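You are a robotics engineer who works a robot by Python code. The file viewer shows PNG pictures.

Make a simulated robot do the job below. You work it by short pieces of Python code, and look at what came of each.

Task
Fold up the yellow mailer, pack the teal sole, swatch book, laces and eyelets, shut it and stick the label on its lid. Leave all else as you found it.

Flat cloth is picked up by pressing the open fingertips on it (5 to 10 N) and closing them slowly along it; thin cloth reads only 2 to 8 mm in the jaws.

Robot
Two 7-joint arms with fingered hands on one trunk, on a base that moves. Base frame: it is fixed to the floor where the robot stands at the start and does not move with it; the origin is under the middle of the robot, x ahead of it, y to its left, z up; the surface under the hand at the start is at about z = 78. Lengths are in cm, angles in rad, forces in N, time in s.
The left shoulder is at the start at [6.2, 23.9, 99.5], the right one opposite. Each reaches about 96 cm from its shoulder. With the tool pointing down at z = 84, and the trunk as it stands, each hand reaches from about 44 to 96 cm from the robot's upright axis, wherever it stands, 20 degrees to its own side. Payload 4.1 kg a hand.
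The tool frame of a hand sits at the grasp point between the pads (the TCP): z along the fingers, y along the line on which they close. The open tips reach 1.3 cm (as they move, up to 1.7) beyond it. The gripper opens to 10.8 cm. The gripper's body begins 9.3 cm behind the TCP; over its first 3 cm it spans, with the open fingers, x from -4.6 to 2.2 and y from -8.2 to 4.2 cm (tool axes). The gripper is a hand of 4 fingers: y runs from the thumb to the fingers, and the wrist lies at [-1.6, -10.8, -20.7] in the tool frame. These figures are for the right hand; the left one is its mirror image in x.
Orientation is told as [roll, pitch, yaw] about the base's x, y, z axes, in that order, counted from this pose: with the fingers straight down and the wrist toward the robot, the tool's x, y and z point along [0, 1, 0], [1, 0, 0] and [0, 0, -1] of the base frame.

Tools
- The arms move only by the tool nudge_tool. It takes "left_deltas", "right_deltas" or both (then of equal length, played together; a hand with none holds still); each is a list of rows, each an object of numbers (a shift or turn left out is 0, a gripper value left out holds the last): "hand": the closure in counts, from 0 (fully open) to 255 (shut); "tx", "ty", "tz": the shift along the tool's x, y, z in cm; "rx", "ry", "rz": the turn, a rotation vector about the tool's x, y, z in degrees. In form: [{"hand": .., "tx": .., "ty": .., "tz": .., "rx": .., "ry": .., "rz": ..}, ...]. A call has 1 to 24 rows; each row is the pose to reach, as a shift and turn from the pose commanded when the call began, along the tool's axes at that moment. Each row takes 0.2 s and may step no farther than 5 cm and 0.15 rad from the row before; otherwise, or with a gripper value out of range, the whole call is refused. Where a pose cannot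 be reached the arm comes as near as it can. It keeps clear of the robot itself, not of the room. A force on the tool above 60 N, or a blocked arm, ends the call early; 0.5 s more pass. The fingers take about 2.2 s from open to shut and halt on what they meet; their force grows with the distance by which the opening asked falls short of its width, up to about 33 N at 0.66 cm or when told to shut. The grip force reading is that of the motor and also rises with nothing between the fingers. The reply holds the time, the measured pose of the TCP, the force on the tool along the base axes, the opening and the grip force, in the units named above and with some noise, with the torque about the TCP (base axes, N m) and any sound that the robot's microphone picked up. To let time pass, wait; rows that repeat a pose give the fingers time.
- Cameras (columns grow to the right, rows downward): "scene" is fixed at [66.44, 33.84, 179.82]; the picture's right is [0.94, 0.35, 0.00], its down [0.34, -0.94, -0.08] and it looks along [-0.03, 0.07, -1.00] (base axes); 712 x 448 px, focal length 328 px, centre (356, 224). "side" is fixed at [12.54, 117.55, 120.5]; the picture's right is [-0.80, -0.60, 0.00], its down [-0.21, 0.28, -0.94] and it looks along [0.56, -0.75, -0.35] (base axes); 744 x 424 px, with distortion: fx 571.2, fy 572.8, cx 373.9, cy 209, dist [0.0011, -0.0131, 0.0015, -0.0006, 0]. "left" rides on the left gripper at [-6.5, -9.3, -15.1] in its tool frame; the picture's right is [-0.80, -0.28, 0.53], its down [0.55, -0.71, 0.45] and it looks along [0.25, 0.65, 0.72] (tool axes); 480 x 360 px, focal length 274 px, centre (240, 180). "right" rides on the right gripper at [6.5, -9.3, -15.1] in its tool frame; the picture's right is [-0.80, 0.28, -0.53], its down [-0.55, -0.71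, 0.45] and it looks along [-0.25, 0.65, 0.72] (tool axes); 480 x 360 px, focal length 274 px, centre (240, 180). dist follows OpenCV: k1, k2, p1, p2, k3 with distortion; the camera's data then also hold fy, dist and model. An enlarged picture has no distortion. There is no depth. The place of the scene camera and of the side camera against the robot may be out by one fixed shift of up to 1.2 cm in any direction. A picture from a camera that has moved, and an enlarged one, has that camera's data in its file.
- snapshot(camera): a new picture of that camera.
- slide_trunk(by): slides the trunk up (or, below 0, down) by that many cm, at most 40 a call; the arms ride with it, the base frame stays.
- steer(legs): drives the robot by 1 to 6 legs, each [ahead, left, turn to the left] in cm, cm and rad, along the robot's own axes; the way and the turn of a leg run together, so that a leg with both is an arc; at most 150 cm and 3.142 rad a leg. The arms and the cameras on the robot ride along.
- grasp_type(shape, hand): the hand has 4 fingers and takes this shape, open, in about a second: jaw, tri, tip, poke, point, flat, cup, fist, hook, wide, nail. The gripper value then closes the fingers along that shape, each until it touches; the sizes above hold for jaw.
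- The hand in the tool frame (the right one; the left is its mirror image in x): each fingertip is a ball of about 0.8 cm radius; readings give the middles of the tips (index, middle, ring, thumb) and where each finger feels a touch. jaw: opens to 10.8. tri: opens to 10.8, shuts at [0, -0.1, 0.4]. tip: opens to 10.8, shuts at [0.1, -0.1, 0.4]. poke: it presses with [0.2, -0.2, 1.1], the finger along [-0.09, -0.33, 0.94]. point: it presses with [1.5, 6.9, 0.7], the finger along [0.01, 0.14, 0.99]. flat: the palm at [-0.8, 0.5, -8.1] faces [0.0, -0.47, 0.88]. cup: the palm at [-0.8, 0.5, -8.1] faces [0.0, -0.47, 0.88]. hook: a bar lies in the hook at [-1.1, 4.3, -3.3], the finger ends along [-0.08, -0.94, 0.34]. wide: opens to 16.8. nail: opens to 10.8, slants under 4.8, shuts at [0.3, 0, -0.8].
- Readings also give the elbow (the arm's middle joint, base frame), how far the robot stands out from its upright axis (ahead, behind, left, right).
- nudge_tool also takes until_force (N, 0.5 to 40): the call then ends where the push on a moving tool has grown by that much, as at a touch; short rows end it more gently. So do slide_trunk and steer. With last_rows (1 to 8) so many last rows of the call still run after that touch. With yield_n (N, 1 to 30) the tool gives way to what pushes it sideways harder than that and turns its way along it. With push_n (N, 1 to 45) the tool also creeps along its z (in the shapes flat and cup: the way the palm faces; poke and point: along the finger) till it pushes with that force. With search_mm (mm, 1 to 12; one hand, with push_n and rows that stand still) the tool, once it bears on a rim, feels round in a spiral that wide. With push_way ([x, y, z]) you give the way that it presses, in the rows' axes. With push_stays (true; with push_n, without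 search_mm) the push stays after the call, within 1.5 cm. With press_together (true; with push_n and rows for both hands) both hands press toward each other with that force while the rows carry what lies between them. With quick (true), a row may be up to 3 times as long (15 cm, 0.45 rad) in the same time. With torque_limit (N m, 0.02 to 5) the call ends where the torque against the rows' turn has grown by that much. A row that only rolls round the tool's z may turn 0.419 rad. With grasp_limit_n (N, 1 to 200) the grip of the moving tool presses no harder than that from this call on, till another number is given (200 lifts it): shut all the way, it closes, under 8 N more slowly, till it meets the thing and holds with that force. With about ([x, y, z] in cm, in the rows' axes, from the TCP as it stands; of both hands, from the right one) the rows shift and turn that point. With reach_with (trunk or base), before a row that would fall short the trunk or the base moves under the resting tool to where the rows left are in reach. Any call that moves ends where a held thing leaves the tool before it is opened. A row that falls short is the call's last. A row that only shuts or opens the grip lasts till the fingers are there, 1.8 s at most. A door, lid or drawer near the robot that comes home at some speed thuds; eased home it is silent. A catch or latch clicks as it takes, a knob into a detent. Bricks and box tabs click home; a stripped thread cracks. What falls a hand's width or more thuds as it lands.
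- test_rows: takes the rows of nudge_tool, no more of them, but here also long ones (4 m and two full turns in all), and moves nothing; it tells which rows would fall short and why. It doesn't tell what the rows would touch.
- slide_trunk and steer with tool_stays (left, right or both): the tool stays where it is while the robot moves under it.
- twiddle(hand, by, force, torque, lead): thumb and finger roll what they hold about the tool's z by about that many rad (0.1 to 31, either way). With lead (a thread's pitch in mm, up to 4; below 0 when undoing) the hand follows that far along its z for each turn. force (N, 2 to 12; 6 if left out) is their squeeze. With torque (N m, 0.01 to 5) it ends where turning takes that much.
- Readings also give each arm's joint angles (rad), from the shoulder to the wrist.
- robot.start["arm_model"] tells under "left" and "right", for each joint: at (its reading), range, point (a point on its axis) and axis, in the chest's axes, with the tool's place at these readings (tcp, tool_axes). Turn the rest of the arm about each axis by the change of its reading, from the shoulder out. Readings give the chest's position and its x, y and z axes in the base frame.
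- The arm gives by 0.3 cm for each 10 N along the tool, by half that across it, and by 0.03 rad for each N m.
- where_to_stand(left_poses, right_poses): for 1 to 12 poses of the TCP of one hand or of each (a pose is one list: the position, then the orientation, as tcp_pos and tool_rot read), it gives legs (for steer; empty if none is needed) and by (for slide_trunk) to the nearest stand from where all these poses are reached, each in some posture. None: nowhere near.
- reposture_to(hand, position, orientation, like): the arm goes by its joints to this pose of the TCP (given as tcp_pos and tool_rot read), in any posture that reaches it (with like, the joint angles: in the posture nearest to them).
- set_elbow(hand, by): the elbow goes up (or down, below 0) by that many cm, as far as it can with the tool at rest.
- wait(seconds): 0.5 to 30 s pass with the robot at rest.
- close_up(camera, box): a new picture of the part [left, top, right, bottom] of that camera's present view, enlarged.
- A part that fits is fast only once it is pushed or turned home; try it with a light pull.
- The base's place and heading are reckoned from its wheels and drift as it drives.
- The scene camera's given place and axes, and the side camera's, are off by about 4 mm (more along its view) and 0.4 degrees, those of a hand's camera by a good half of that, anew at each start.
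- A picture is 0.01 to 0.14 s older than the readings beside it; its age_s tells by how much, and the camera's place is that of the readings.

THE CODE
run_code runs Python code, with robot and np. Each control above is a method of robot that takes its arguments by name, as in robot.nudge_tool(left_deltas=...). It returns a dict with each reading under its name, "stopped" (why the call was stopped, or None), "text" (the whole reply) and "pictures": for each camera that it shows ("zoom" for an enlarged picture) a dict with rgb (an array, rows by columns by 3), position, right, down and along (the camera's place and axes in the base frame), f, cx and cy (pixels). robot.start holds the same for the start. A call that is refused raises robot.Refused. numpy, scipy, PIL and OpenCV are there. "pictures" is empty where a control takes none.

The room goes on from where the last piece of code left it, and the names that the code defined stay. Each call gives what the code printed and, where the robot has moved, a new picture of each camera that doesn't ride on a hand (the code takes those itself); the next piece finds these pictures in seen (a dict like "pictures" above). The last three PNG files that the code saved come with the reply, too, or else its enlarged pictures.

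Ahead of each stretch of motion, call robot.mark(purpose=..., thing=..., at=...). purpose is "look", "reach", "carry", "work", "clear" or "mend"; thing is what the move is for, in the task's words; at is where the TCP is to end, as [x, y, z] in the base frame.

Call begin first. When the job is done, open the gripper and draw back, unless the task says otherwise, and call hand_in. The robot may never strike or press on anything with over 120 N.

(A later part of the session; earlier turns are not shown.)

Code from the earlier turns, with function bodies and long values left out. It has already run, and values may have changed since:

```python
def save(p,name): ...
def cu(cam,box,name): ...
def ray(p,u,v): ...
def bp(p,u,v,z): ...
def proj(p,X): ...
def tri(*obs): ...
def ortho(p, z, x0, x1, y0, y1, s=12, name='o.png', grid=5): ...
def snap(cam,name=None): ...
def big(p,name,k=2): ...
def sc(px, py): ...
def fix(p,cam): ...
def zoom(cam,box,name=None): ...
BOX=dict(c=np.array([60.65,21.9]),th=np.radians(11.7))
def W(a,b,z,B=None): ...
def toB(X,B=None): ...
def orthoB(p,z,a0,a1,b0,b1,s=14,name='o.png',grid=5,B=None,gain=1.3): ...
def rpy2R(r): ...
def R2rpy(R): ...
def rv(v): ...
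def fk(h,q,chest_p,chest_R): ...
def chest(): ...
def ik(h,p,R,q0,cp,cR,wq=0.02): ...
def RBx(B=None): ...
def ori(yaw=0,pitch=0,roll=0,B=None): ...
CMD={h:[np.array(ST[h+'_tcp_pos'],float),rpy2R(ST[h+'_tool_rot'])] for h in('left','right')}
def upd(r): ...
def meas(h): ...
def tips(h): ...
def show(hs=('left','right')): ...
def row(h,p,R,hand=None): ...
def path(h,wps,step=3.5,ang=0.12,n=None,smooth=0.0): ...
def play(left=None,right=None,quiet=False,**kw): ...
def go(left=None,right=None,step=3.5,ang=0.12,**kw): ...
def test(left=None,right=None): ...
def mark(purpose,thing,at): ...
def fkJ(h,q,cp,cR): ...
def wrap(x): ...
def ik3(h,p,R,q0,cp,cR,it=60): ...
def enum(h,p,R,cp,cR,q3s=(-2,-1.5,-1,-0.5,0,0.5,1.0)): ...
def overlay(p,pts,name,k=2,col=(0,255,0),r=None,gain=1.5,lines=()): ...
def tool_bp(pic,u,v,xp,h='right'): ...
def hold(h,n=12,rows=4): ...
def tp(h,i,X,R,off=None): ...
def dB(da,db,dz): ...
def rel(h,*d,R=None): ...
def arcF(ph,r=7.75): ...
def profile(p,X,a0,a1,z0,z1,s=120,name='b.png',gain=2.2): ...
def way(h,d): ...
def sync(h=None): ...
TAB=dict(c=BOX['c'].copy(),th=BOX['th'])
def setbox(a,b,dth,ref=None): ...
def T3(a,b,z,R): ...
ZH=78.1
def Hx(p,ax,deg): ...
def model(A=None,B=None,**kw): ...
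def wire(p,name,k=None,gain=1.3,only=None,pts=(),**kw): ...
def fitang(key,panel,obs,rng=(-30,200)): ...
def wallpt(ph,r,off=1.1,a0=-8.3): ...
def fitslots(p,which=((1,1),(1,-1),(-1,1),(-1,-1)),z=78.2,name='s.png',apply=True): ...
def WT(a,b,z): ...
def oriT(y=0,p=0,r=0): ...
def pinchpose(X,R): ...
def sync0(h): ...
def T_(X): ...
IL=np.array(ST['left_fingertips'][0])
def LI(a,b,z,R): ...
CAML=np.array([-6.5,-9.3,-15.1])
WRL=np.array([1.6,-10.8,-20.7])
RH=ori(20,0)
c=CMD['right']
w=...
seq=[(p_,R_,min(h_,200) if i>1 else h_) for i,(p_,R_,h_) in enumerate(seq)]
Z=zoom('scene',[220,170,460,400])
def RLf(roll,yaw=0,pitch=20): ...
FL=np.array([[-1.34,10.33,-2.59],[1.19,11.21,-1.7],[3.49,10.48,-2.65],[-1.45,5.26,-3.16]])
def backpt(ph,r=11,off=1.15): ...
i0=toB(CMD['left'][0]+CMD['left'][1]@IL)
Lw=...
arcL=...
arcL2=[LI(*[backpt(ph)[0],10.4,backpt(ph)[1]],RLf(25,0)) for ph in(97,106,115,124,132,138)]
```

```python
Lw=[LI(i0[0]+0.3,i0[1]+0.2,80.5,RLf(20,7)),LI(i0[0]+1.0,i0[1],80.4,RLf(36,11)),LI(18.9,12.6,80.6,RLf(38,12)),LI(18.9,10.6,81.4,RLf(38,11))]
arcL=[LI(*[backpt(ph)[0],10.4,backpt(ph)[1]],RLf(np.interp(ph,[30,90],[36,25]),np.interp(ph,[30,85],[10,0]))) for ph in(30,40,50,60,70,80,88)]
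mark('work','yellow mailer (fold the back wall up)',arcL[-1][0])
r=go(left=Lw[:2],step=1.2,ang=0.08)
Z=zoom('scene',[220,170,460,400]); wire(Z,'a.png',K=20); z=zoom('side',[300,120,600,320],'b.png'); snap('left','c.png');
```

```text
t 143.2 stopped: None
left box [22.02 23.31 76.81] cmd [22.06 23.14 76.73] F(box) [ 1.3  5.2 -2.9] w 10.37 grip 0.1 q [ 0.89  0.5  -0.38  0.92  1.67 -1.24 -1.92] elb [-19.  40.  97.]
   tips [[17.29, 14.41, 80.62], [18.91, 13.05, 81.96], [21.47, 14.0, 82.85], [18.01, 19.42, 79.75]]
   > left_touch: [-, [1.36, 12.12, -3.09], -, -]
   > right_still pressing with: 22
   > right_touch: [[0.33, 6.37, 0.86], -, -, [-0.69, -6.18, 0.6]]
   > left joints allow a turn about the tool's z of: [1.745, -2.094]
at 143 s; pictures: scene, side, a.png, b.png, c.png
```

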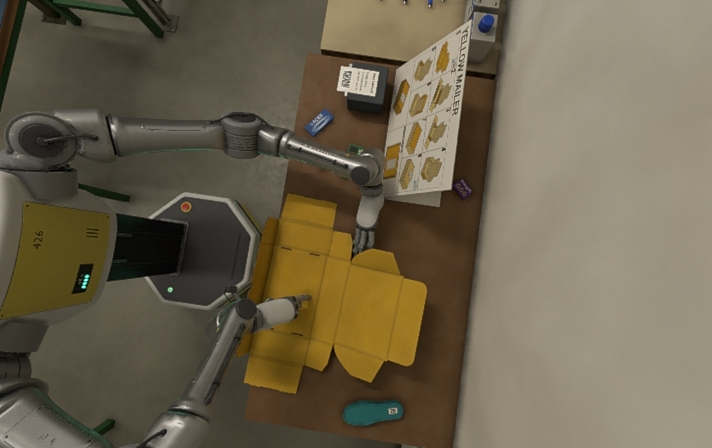

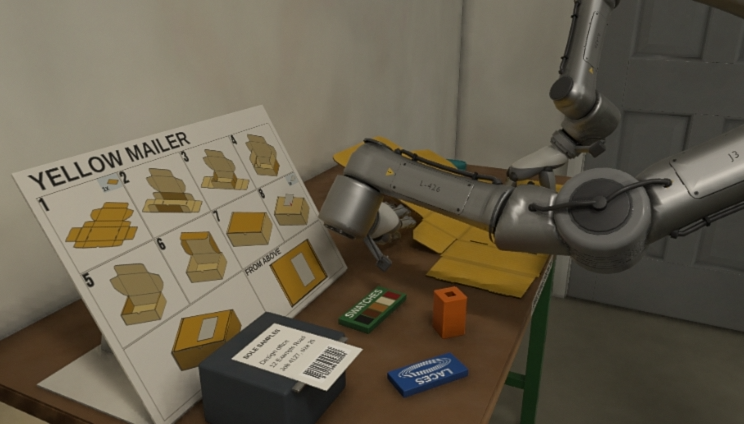

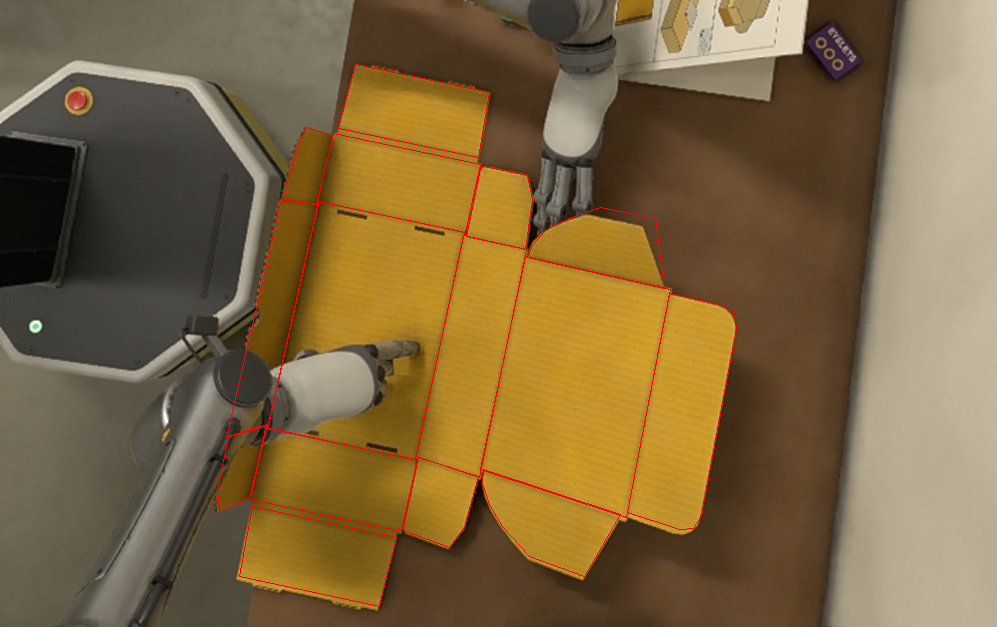

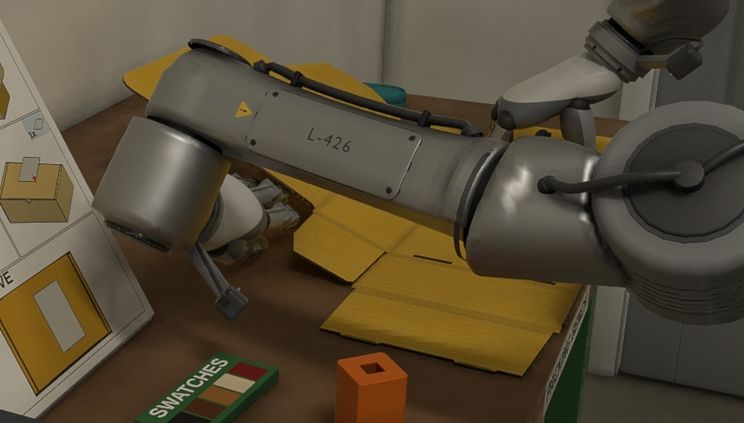

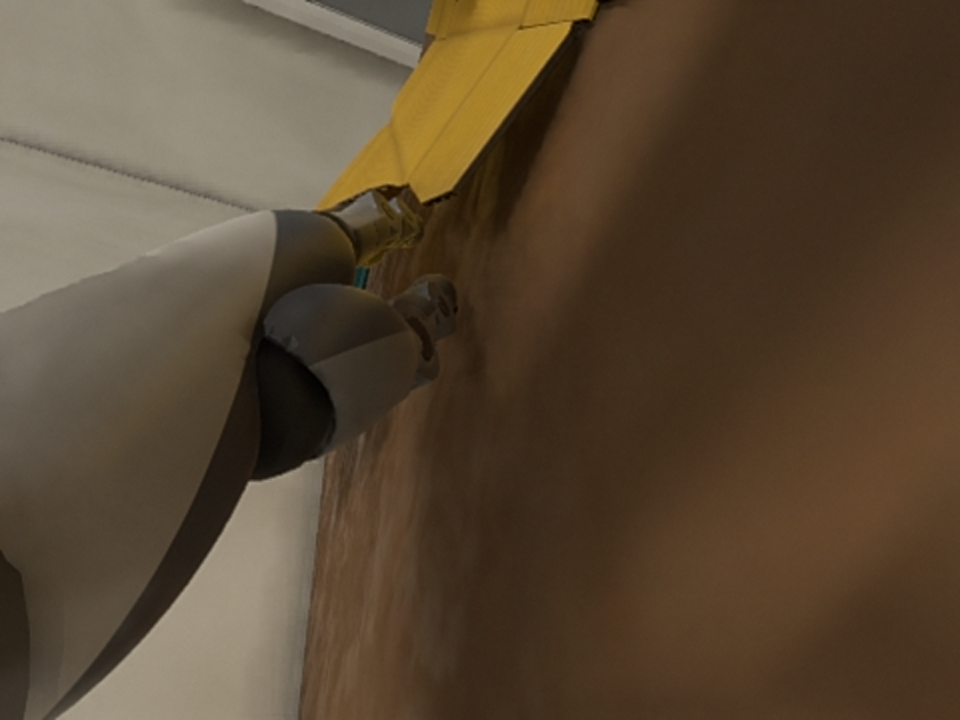

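```python
def BK(ph,b_,r=11): a,zz=backpt(ph,r); return LI(a,b_,zz,RLf(np.interp(ph,[30,90],[36,25]),np.interp(ph,[30,85],[10,0])))
arcL=[BK(24,14.3,9.9),BK(32,14.0,10.5),BK(42,13.3),BK(52,12.6)]
r=go(left=arcL,step=1.1,ang=0.08)
Z=zoom('scene',[220,170,460,400]); wire(Z,'a.png',K=52); z=zoom('side',[300,80,600,300],'b.png')
```

```text
t 145.3 stopped: None
left box [20.83 21.31 81.95] cmd [21.18 21.15 81.99] F(box) [ 2.4  3.4 -1.6] w 10.37 grip 0.0 q [ 0.93  0.53 -0.41  1.02  1.71 -1.31 -1.77] elb [-18.  39.  98.]
   tips [[15.85, 12.7, 85.97], [17.77, 11.12, 87.52], [20.12, 12.1, 88.13], [16.8, 17.7, 85.19]]
   > left_touch: [[-1.8, 10.71, -3.17], [1.0, 10.99, -4.2], -, -]
   > right_still pressing with: 22
   > right_touch: [[0.38, 6.47, 0.87], -, -, [-0.56, -6.51, 0.75]]
   > left joints allow a turn about the tool's z of: [1.745, -2.793]
at 147 s; pictures: scene, side, a.png, b.png
```

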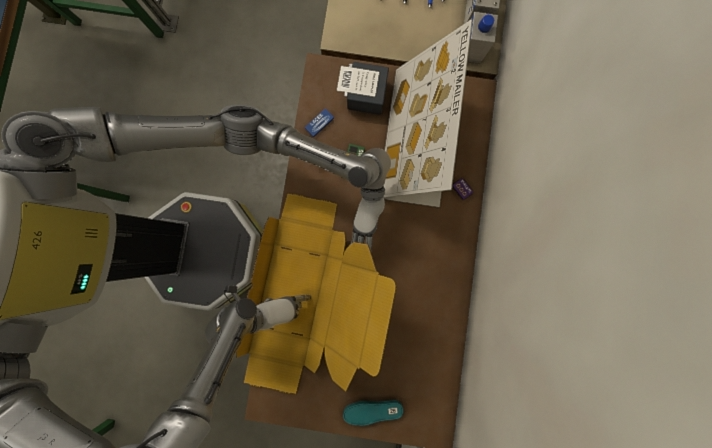

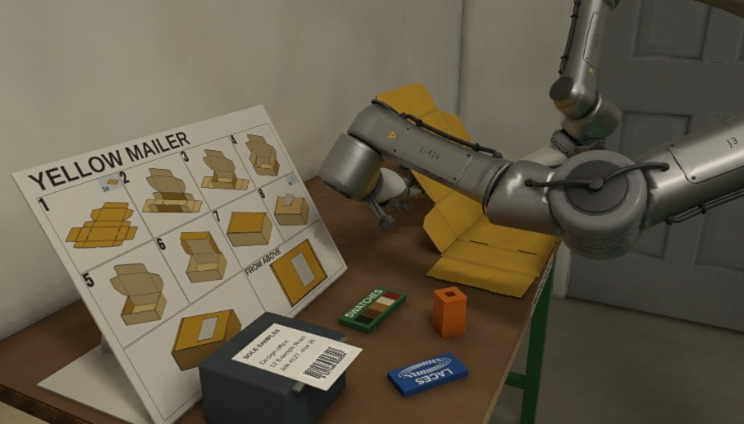

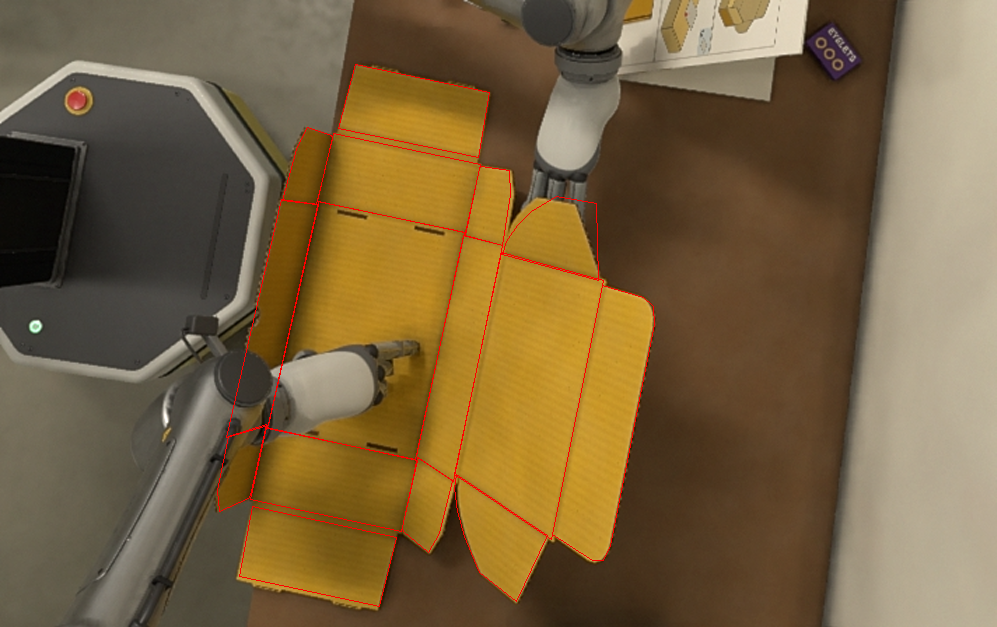

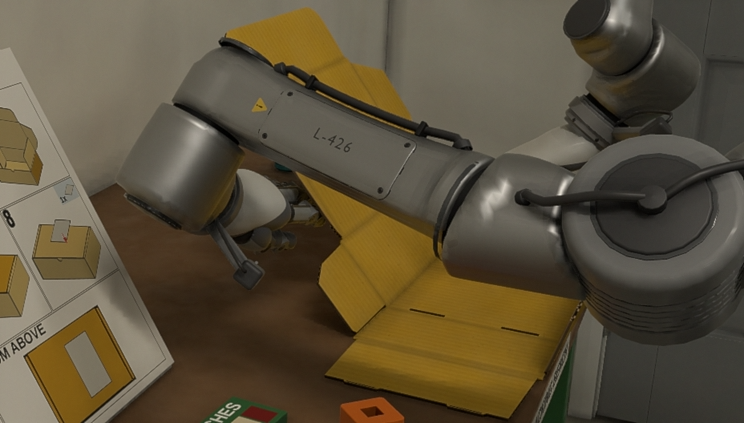

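```python
arcL=[BK(62,11.9),BK(72,11.3),BK(80,10.9),BK(87,10.7)]
r=go(left=arcL,step=1.3,ang=0.08)
sync('right'); pb=toB(CMD['right'][0]); print(pb)
Rw=[(W(-0.5,-6,pb[2]+0.25),None),(W(-0.3,-22.3,pb[2]+0.25),None),(W(1.0,-25,pb[2]+0.25),None)]
test(right=[(w_[0],CMD['right'][1]) for w_ in Rw])
mark('work','yellow mailer (hold it by the right flap)',Rw[-1][0])
r=go(right=Rw,step=1.6,push_n=13)
Z=zoom('scene',[220,170,460,400]); fitslots(Z); wire(Z,'a.png',K=87); z=zoom('side',[300,60,600,300],'b.png')
```

```text
t 151.1 stopped: None
left box [15.17 18.82 84.42] cmd [15.28 18.93 84.39] F(box) [1.9 1.4 1.2] w 0.01 grip 0.0 q [ 0.85  0.6  -0.42  1.3   1.74 -1.36 -1.53] elb [-21.  43.  97.]
   tips [[10.04, 10.45, 89.4], [12.13, 8.98, 89.96], [14.5, 9.61, 90.8], [11.34, 15.43, 88.1]]
   > left_touch: [[-1.83, 10.87, -3.6], -, -, -]
   > right_still pressing with: 22
   > right_touch: [[0.25, 6.52, 0.94], -, -, [-0.51, -6.82, 0.79]]
   > left joints allow a turn about the tool's z of: [1.92, -3.84]
[-0.03724772 -2.75848174 78.52932214]
every row is in reach
right fingertips at the last pose, as now bent (base frame): [[61.7, -5.2, 78.3], [56.6, -9.2, 83.7], [57.1, -10.9, 84.6], [51.4, -11.8, 78.5]]
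t 155.3 stopped: None
right box [  0.88 -24.8   79.42] cmd [  0.92 -24.88  78.98] F(box) [-2.5  5.7 12.7] w 9.52 grip 0.1 q [ 1.83  1.12 -2.38  2.03 -2.77  0.44 -1.3 ] elb [-17. -44. 130.]
   tips [[5.77, -22.72, 79.0], [0.85, -25.96, 84.48], [1.1, -27.71, 85.41], [-4.15, -27.53, 79.15]]
   > right_touch: [[0.39, 5.77, 1.21], -, -, [-0.36, -6.35, 1.0]]
   > right joints allow a turn about the tool's z of: [6.283, -1.222]
slot 1 1 none
slot 1 -1 none
slot -1 1 none
slot -1 -1 none
at 158 s; pictures: scene, side, s.png, a.png, b.png
```

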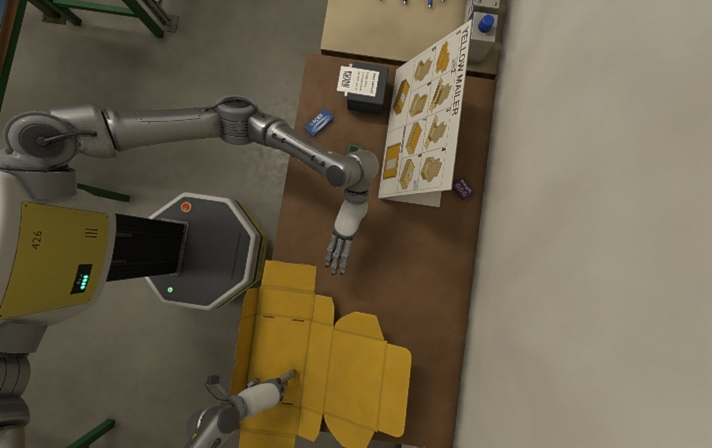

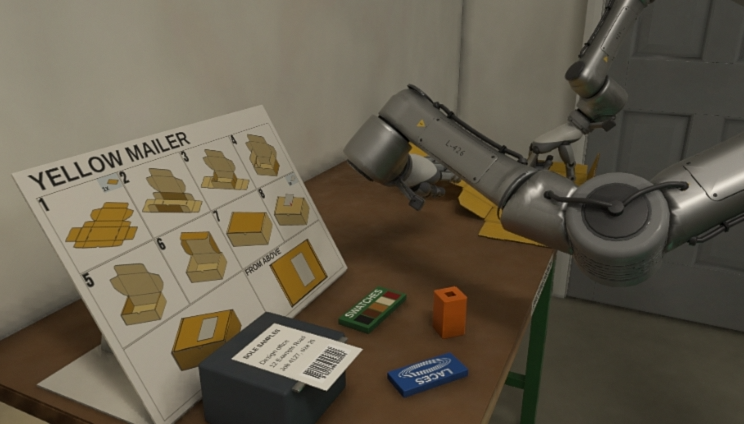

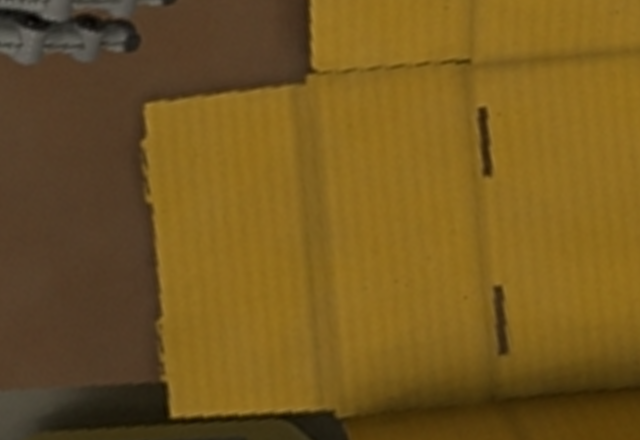

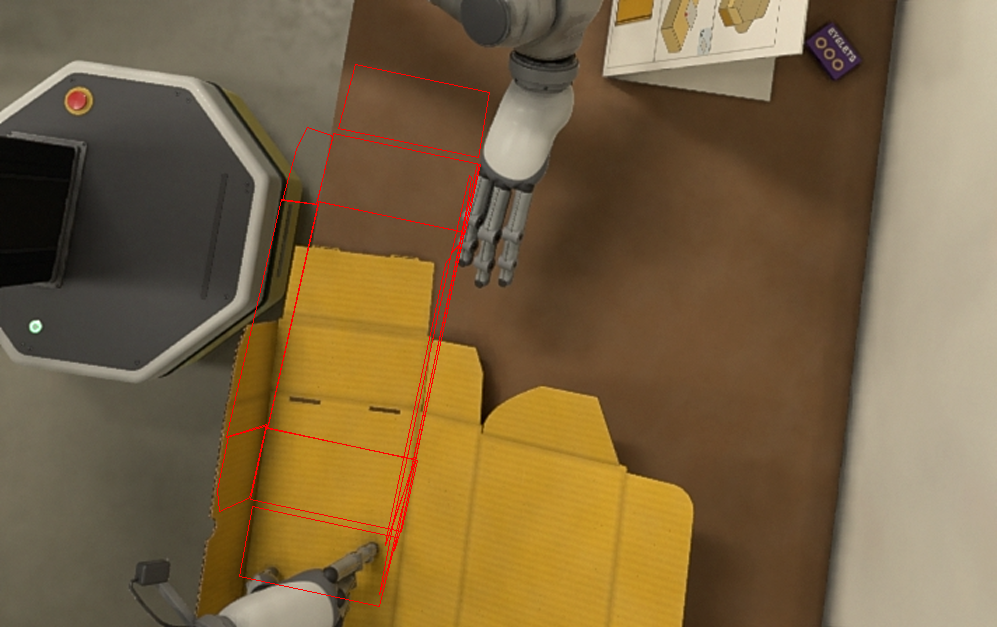

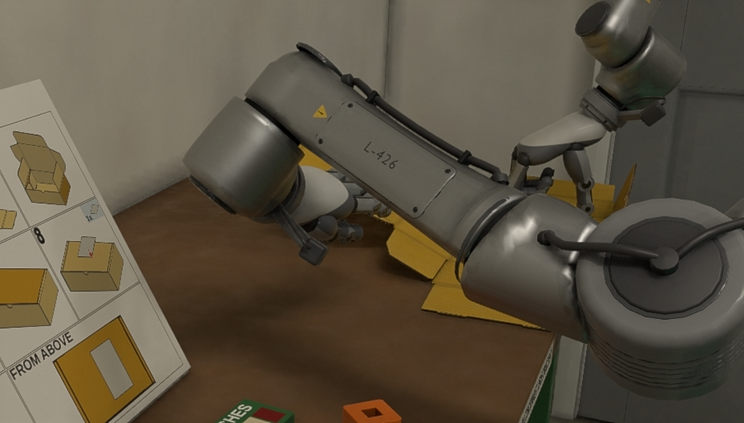

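```python
Z=zoom('scene',[215,250,455,448])
s1=bp(Z,0,0,78.2)
im=orthoB(Z,78.2,-26,36,-52,12,s=14,name='a.png',B=TAB)
snap('right','b.png'); z=zoom('side',[360,100,600,260],'c.png')
```

```text
at 162 s; pictures: a.png, b.png, c.png
```

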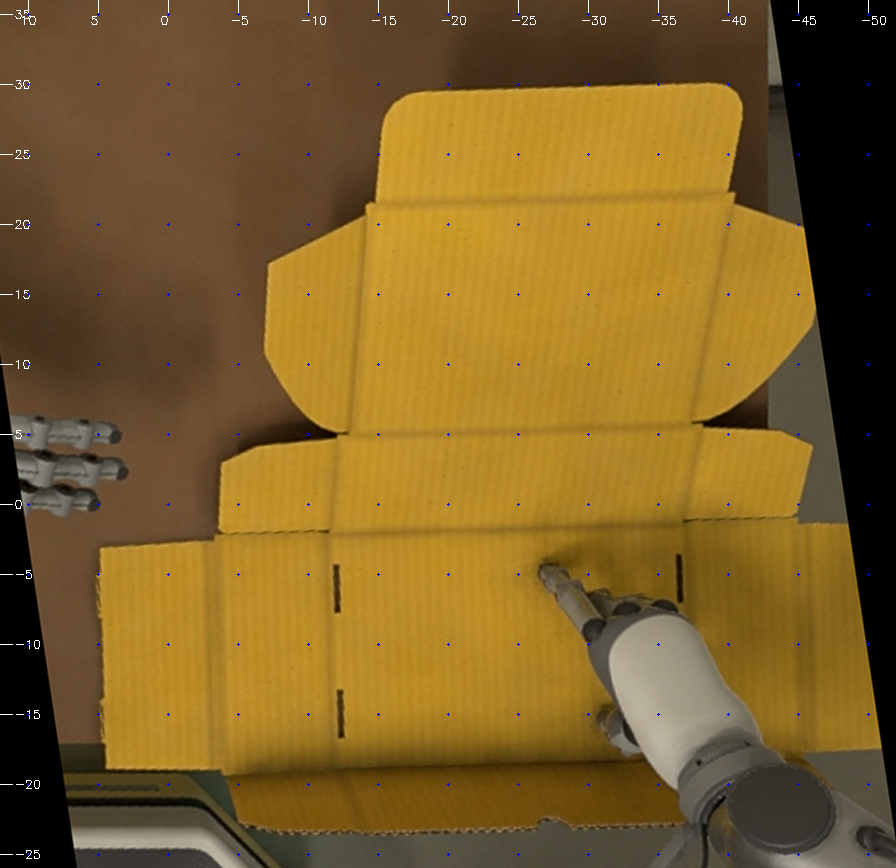

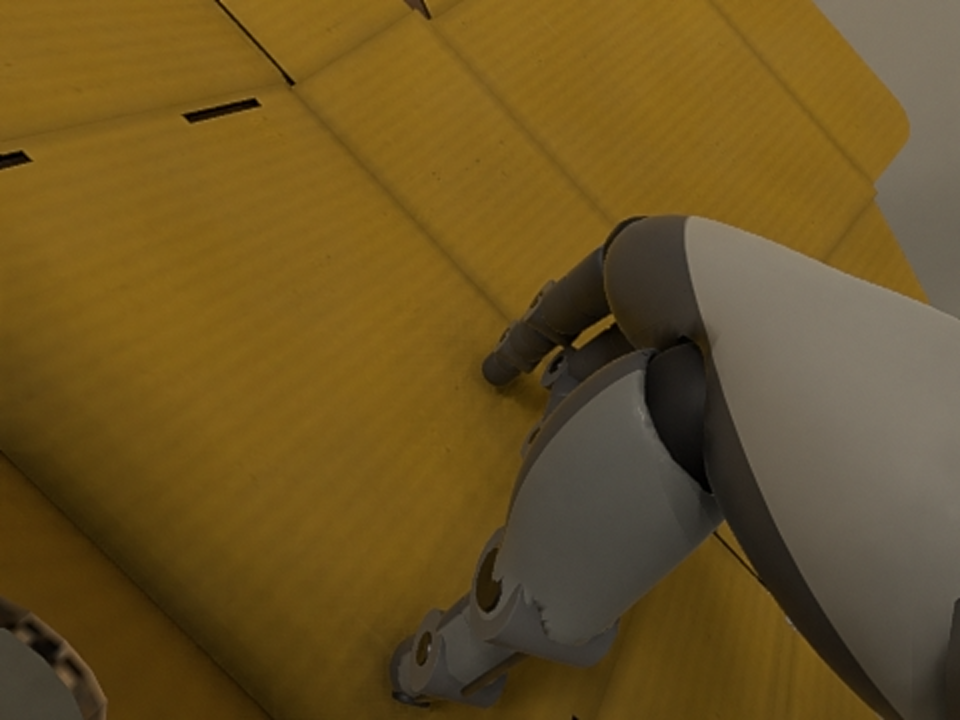

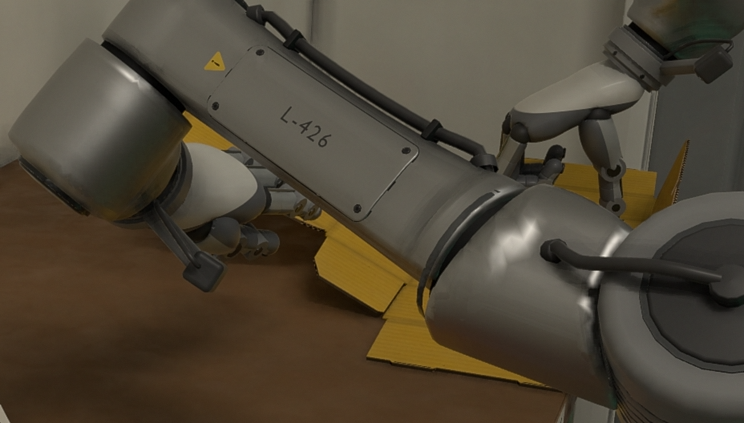

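```python
setbox(-10.2,-24.4,1.3,TAB); fitslots(Z,z=78.2)
B_old=dict(BOX); setbox(-11.6,-3,0,TAB)
sync('right'); sync0('left')
loc=toB(CMD['right'][0],B_old); Rrel=RBx(B_old).T@CMD['right'][1]; print(loc)
Rt=(W(loc[0],loc[1]+0.5,loc[2]+0.15),RBx()@Rrel)
Lw=[LI(17,17.5,86,RLf(22,6)),LI(19.8,18.5,81.0,RLf(20,8))]
test(left=Lw,right=[Rt])
mark('mend','yellow mailer (drag it back)',Rt[0])
r=go(left=Lw,step=2.5,quiet=True)
r=go(right=[Rt],step=1.8,push_n=10); show(['left'])
Z=zoom('scene',[220,170,460,448]); fitslots(Z); wire(Z,'a.png',K=26)
```

```text
BOX in table frame [-10.2 -24.4] 1.3
slot 1 1 [-0.07  0.01] len 3.45 w 0.45
slot 1 -1 [ 0.11 -0.03] len 3.5 w 0.5
slot -1 1 [-0.04 -0.05] len 3.45 w 0.45
slot -1 -1 none
BOX in table frame [-10.17 -24.43] 1.68
BOX in table frame [-11.6  -3. ] 0.0
[ 0.07930917 -4.06630676 78.97598947]
Traceback (most recent call last):
  File "code58", line 8, in <module>
    test(left=Lw,right=[Rt])
    ~~~~^^^^^^^^^^^^^^^^^^^^
  File "code10", line 75, in test
    r=robot.test_rows(**a); print(r['text'])
Refused: give rows for one hand, or as many for the one as for the other
at 162 s; pictures: s.png
```

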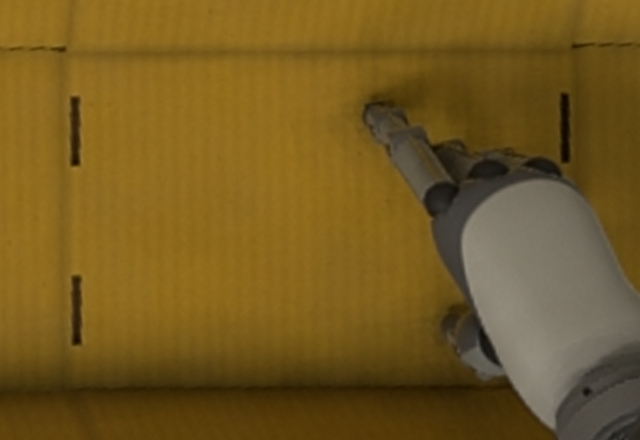

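```python
test(left=Lw); test(right=[Rt])
mark('mend','yellow mailer (drag it back)',Rt[0])
r=go(left=Lw,step=2.5,quiet=True)
r=go(right=[Rt],step=1.8,push_n=10); show(['left'])
Z=zoom('scene',[220,170,460,448]); fitslots(Z); wire(Z,'a.png',K=26)
```

```text
every row is in reach
left fingertips at the last pose, as now bent (base frame): [[65.6, 38.8, 81.0], [68.1, 38.2, 81.6], [70.1, 39.6, 82.5], [64.9, 43.8, 79.8]]
every row is in reach
right fingertips at the last pose, as now bent (base frame): [[55.4, 15.5, 78.3], [50.8, 12.0, 83.9], [51.3, 10.3, 84.8], [46.0, 9.8, 78.6]]
t 171.1 stopped: None
right box [ 0.28 -3.91 79.2 ] cmd [ 0.29 -3.87 78.89] F(box) [-0.4 -2.7  9. ] w 9.89 grip 0.1 q [ 1.79  0.67 -2.07  2.02 -2.48  0.87 -1.19] elb [ -9. -29. 127.]
   tips [[5.6, -2.28, 78.76], [0.11, -4.99, 84.28], [0.18, -6.74, 85.23], [-5.37, -6.18, 78.88]]
   > right_touch: [[0.13, 5.85, 0.99], -, -, [-0.75, -6.03, 0.9]]
   > right joints allow a turn about the tool's z of: [5.236, -2.269]
t 171.1 stopped: None
left box [23.22 27.42 76.02] cmd [22.94 27.44 75.95] F(box) [-0.8 -0.2  0.4] w 0.01 grip 0.0 q [ 0.91  0.55 -0.36  0.8   1.71 -1.35 -1.75] elb [-14.  41.  98.]
   tips [[20.07, 18.47, 81.26], [22.38, 17.27, 81.77], [24.68, 18.36, 82.66], [20.35, 23.47, 80.01]]
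   > right_touch: [[0.13, 5.85, 0.99], -, -, [-0.75, -6.03, 0.9]]
   > right joints allow a turn about the tool's z of: [5.236, -2.269]
slot 1 1 none
slot 1 -1 none
slot -1 1 none
slot -1 -1 none
at 172 s; pictures: scene, side, s.png, a.png
```

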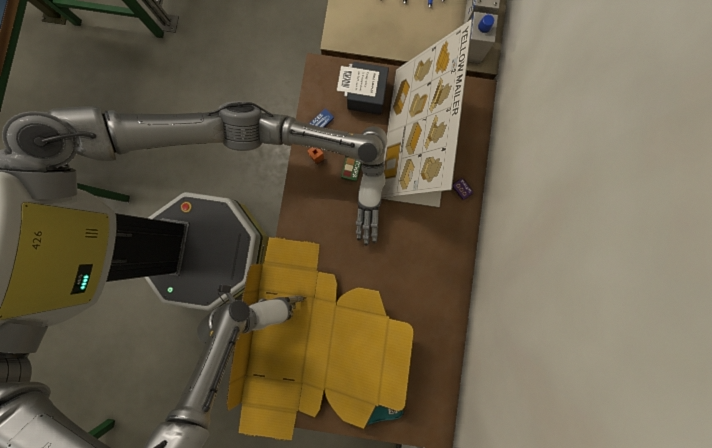

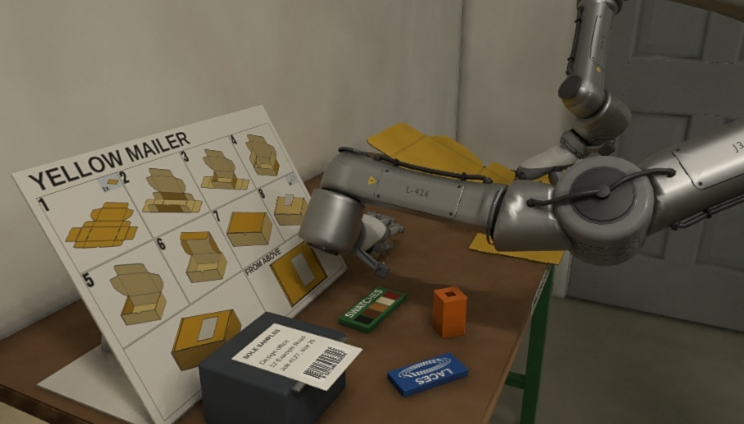

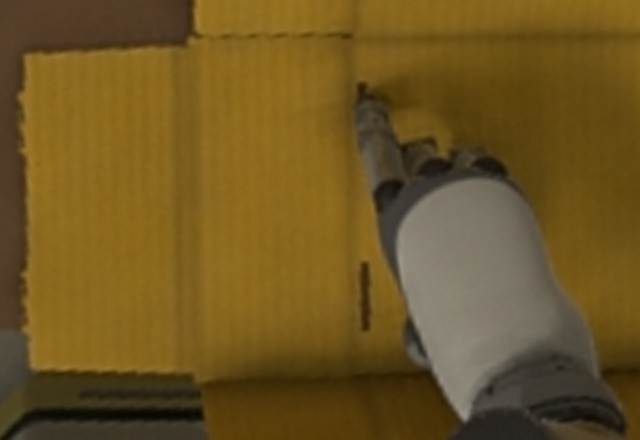

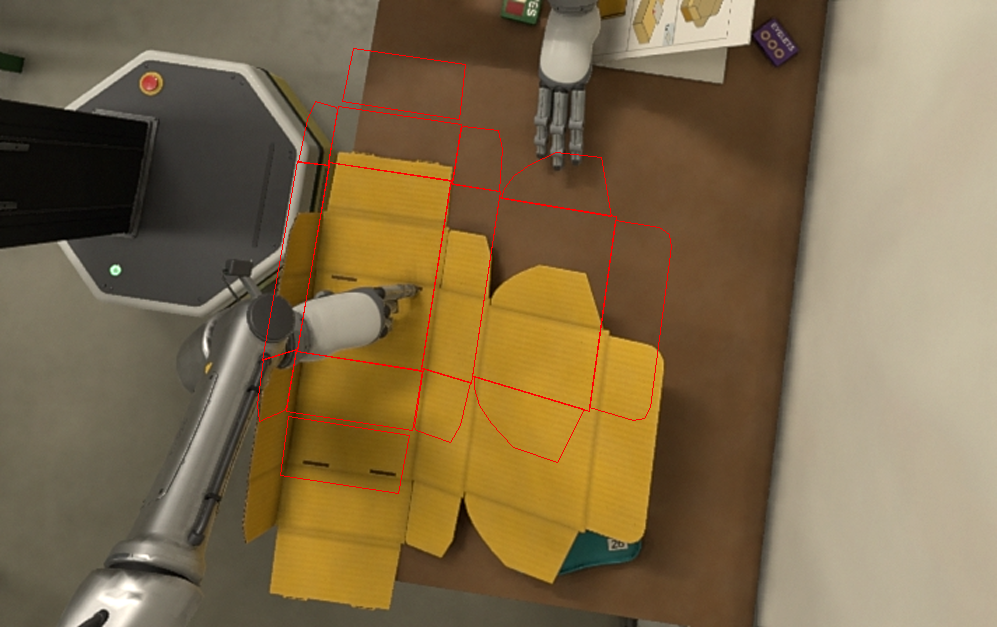

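```python
setbox(-10.8,-17.3,0.7,TAB); fitslots(Z,z=78.2)
orthoB(Z,78.0,-24,14,-52,16,s=14,name='a.png',B=TAB,grid=2)
RH=ori(8,0)
Rw=[(CMD['right'][0]+dB(0,0,1.8),CMD['right'][1]),(W(0.9,-15,82),ori(12,0)),(W(1.2,-23,81),RH),(W(1.2,-23.3,79.1),RH)]
test(right=Rw)
Lw=[LI(20,20,81.0,RLf(20,6)),LI(19.9,14.6,80.8,RLf(20,6))]
arcL=[BK(ph,b_,11.3) for ph,b_ in((30,14.2),(40,13.2),(50,12.2),(60,11.4),(70,10.8),(80,10.5),(90,10.5),(100,10.5),(110,10.5),(120,10.5),(128,10.5))]
test(left=Lw+arcL)
```

```text
BOX in table frame [-10.8 -17.3] 0.7
slot 1 1 [ 1.25 -0.15] len 0.85 w 0.8
slot 1 -1 [ 0.07 -0.15] len 3.45 w 0.45
slot -1 1 [ 0.03 -0.13] len 3.35 w 0.45
slot -1 -1 [ 0.05 -0.19] len 3.45 w 0.45
BOX in table frame [-10.75 -17.45] 0.77
every row is in reach
right fingertips at the last pose, as now bent (base frame): [[64.7, -17.8, 78.3], [59.7, -20.8, 84.0], [60.0, -22.5, 84.9], [54.3, -22.4, 78.8]]
every row is in reach
left fingertips at the last pose, as now bent (base frame): [[53.8, 13.5, 87.7], [56.1, 12.4, 88.4], [58.2, 13.5, 89.5], [54.0, 18.5, 86.6]]
at 175 s; pictures: scene, side, s.png, a.png
```

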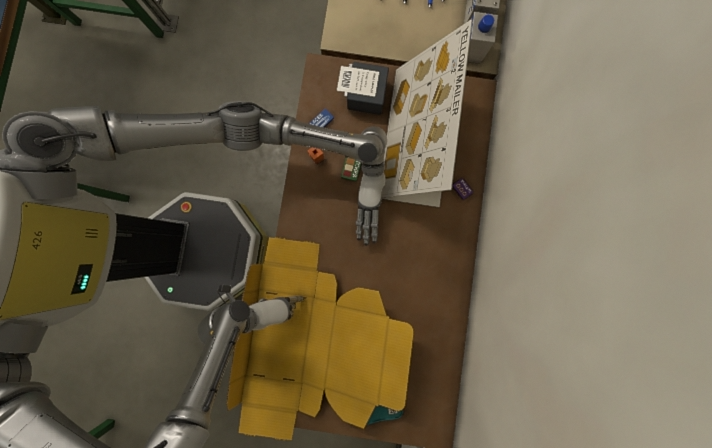

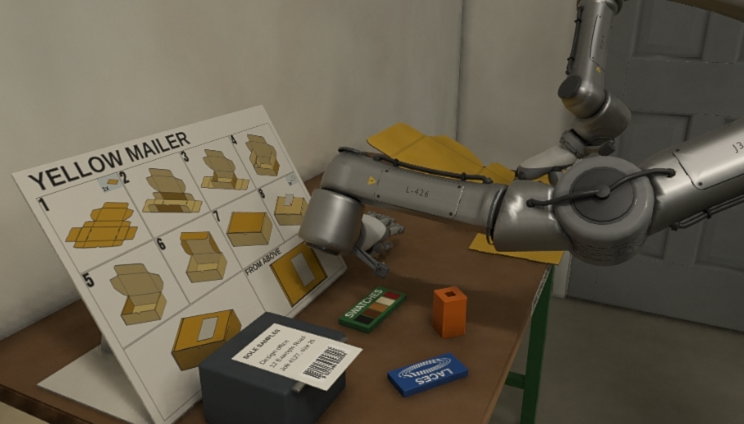

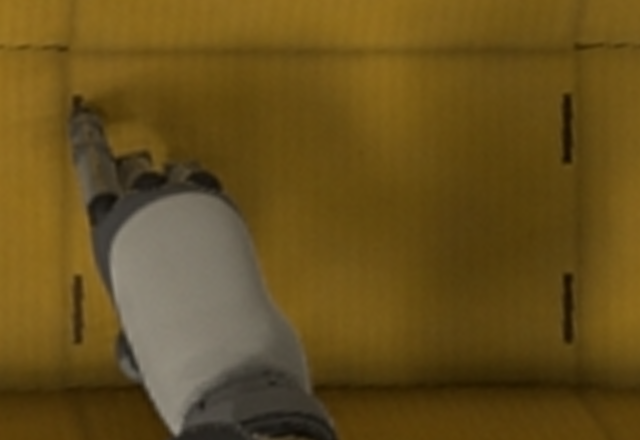

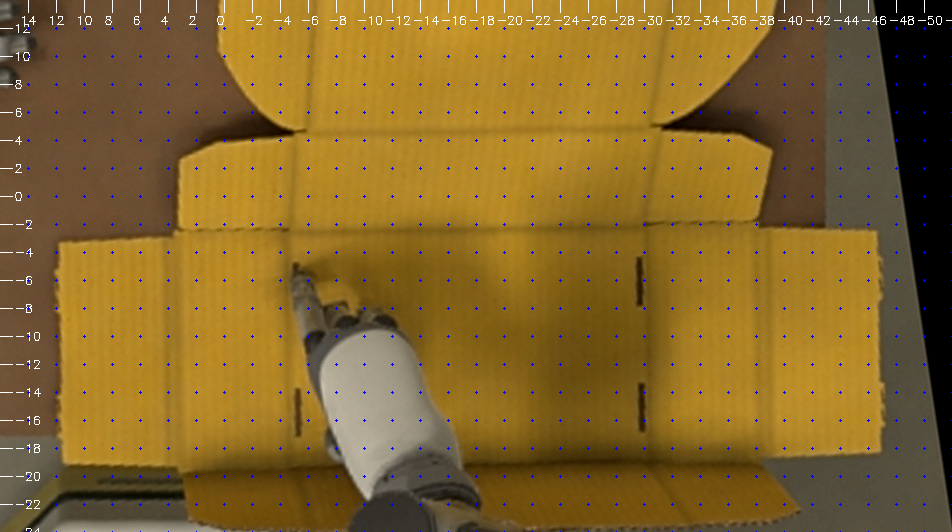

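```python
mark('reach','yellow mailer (hold the right flap, get behind the lid)',Rw[-1][0])
Rs=path('right',Rw[:3]+[(W(1.2,-23.3,79.35),RH)],step=2.6); Ls=path('left',[LI(20,21,81.0,RLf(20,6))],n=len(Rs))
r=play(left=Ls,right=Rs,quiet=True)
r=hold('right',22); show(['left'])
Z=zoom('scene',[220,170,460,448]); fitslots(Z); wire(Z,'a.png',K=26); l=snap('left'); wire(l,'b.png',K=26,only=['K','lid','dL','eKL','tuck'])
```

```text
t 181.8 stopped: None
right box [  1.17 -23.02  79.33] cmd [  1.22 -23.02  78.6 ] F(box) [-3.3  0.  20.9] w 9.89 grip 0.1 q [ 1.5   1.48 -2.06  1.8  -2.16  0.31 -2.15] elb [-29. -39. 124.]
   tips [[6.53, -22.32, 78.93], [0.83, -24.17, 84.38], [0.65, -25.93, 85.3], [-4.87, -24.67, 79.08]]
   > left_mean force: [0.14, -0.05, -0.1]
   > right_mean force: [-1.39, -0.54, 15.34]
   > right_still pressing with: 22
   > right_touch: [[0.24, 6.02, 1.07], -, -, [-0.8, -6.32, 0.95]]
   > right joints allow a turn about the tool's z of: [5.934, 0.0]
t 181.8 stopped: None
left box [23.44 30.07 76.04] cmd [23.45 29.82 75.95] F(box) [ 0.  -0.9  0. ] w 0.01 grip 0.1 q [ 0.94  0.43 -0.45  0.87  1.66 -1.23 -1.63] elb [-13.  51.  97.]
   tips [[19.96, 21.24, 81.28], [22.22, 19.95, 81.78], [24.56, 20.95, 82.66], [20.43, 26.23, 80.03]]
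   > left_mean force: [0.14, -0.05, -0.1]
   > right_mean force: [-1.39, -0.54, 15.34]
   > right_still pressing with: 22
   > right_touch: [[0.24, 6.02, 1.07], -, -, [-0.8, -6.32, 0.95]]
   > right joints allow a turn about the tool's z of: [5.934, 0.0]
slot 1 1 [-0.01  0.07] len 3.4 w 0.45
slot 1 -1 [-0.06  0.01] len 3.35 w 0.4
slot -1 1 [-0.01  0.08] len 3.4 w 0.4
slot -1 -1 [-0.09  0.02] len 3.4 w 0.4
BOX in table frame [-10.8  -17.41] 0.63
at 184 s; pictures: scene, side, s.png, a.png, b.png
```

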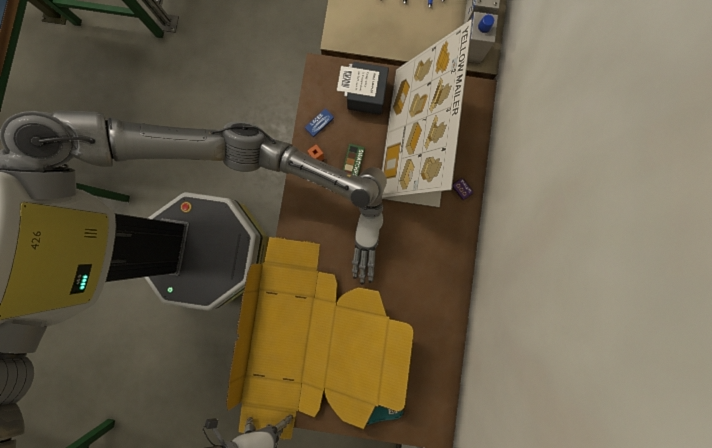

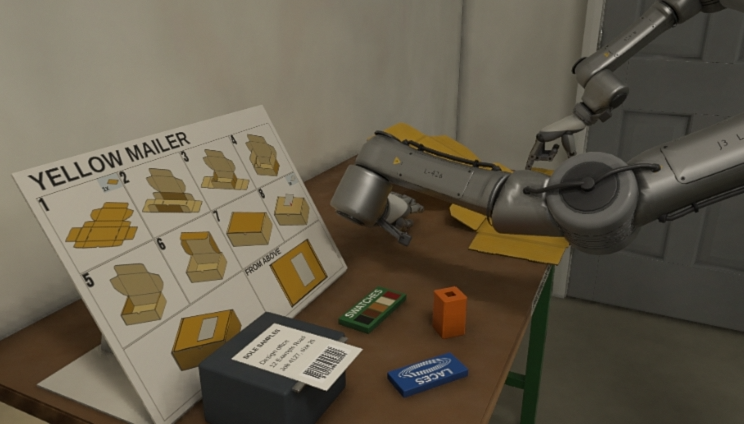

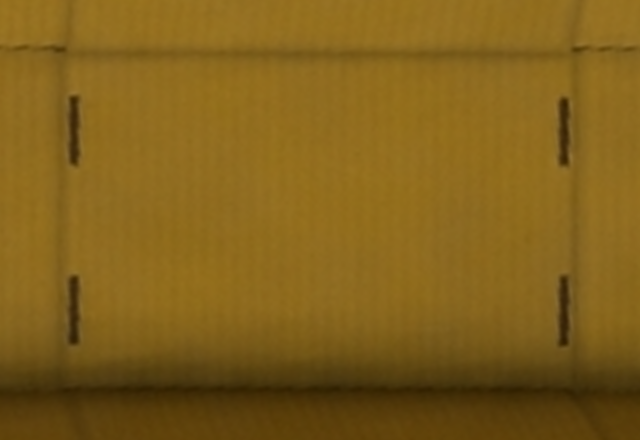

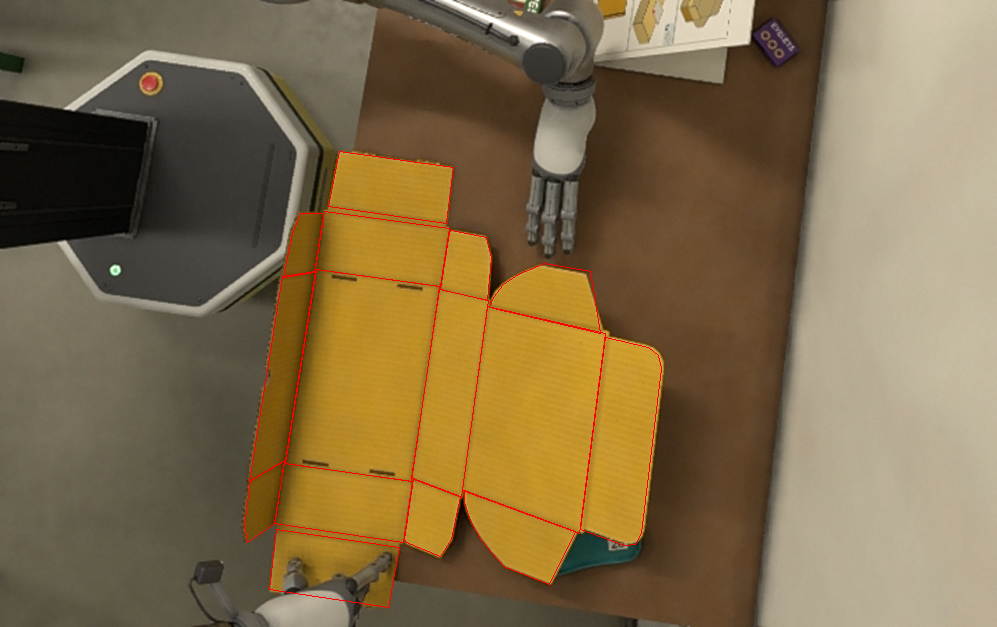

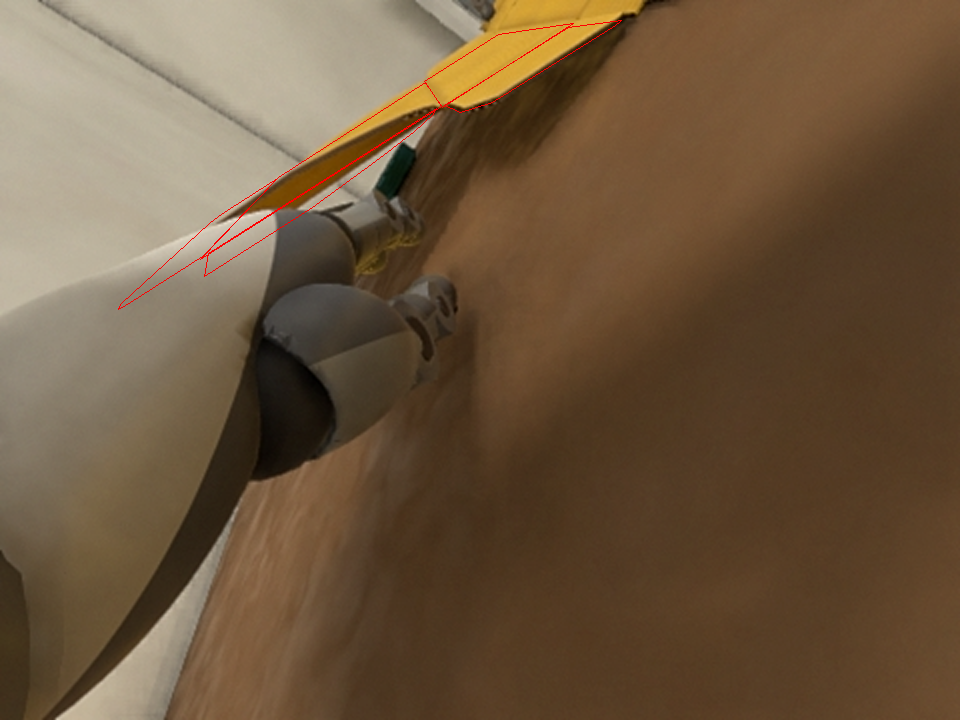

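```python
Lw=[LI(19.9,14.6,80.9,RLf(20,6))]
def BK(ph,b_,r=11.3): a,zz=backpt(ph,r); return LI(a,b_,zz,RLf(np.interp(ph,[25,50,100],[22,30,22]),np.interp(ph,[30,85],[6,0])))
arcL=[BK(ph,b_) for ph,b_ in((28,14.0),(38,13.0),(50,12.0),(60,11.3),(70,10.8),(80,10.5),(90,10.5),(100,10.5),(110,10.5),(120,10.5))]
mark('work','yellow mailer (set the back crease)',arcL[-1][0])
r=go(left=Lw+arcL,step=1.7,ang=0.1)
Z=zoom('scene',[200,170,440,448]); wire(Z,'a.png',K=120); z=zoom('side',[340,60,640,280],'b.png')
```

```text
t 188.5 stopped: None
left box [ 8.43 19.07 83.62] cmd [ 8.42 18.85 83.55] F(box) [ 2.1  0.1 -1.3] w 10.37 grip 0.0 q [ 0.7   0.53 -0.56  1.78  1.45 -1.13 -1.03] elb [-20.  56.  92.]
   tips [[3.85, 10.71, 88.42], [5.88, 9.17, 89.29], [8.28, 9.9, 90.26], [4.86, 15.6, 87.49]]
   > left_touch: [[-1.87, 11.04, -2.5], -, -, -]
   > right_still pressing with: 22
   > right_touch: [[0.3, 6.03, 1.05], -, -, [-0.44, -6.5, 0.87]]
   > left joints allow a turn about the tool's z of: [4.363, -1.745]
at 190 s; pictures: scene, side, a.png, b.png
```

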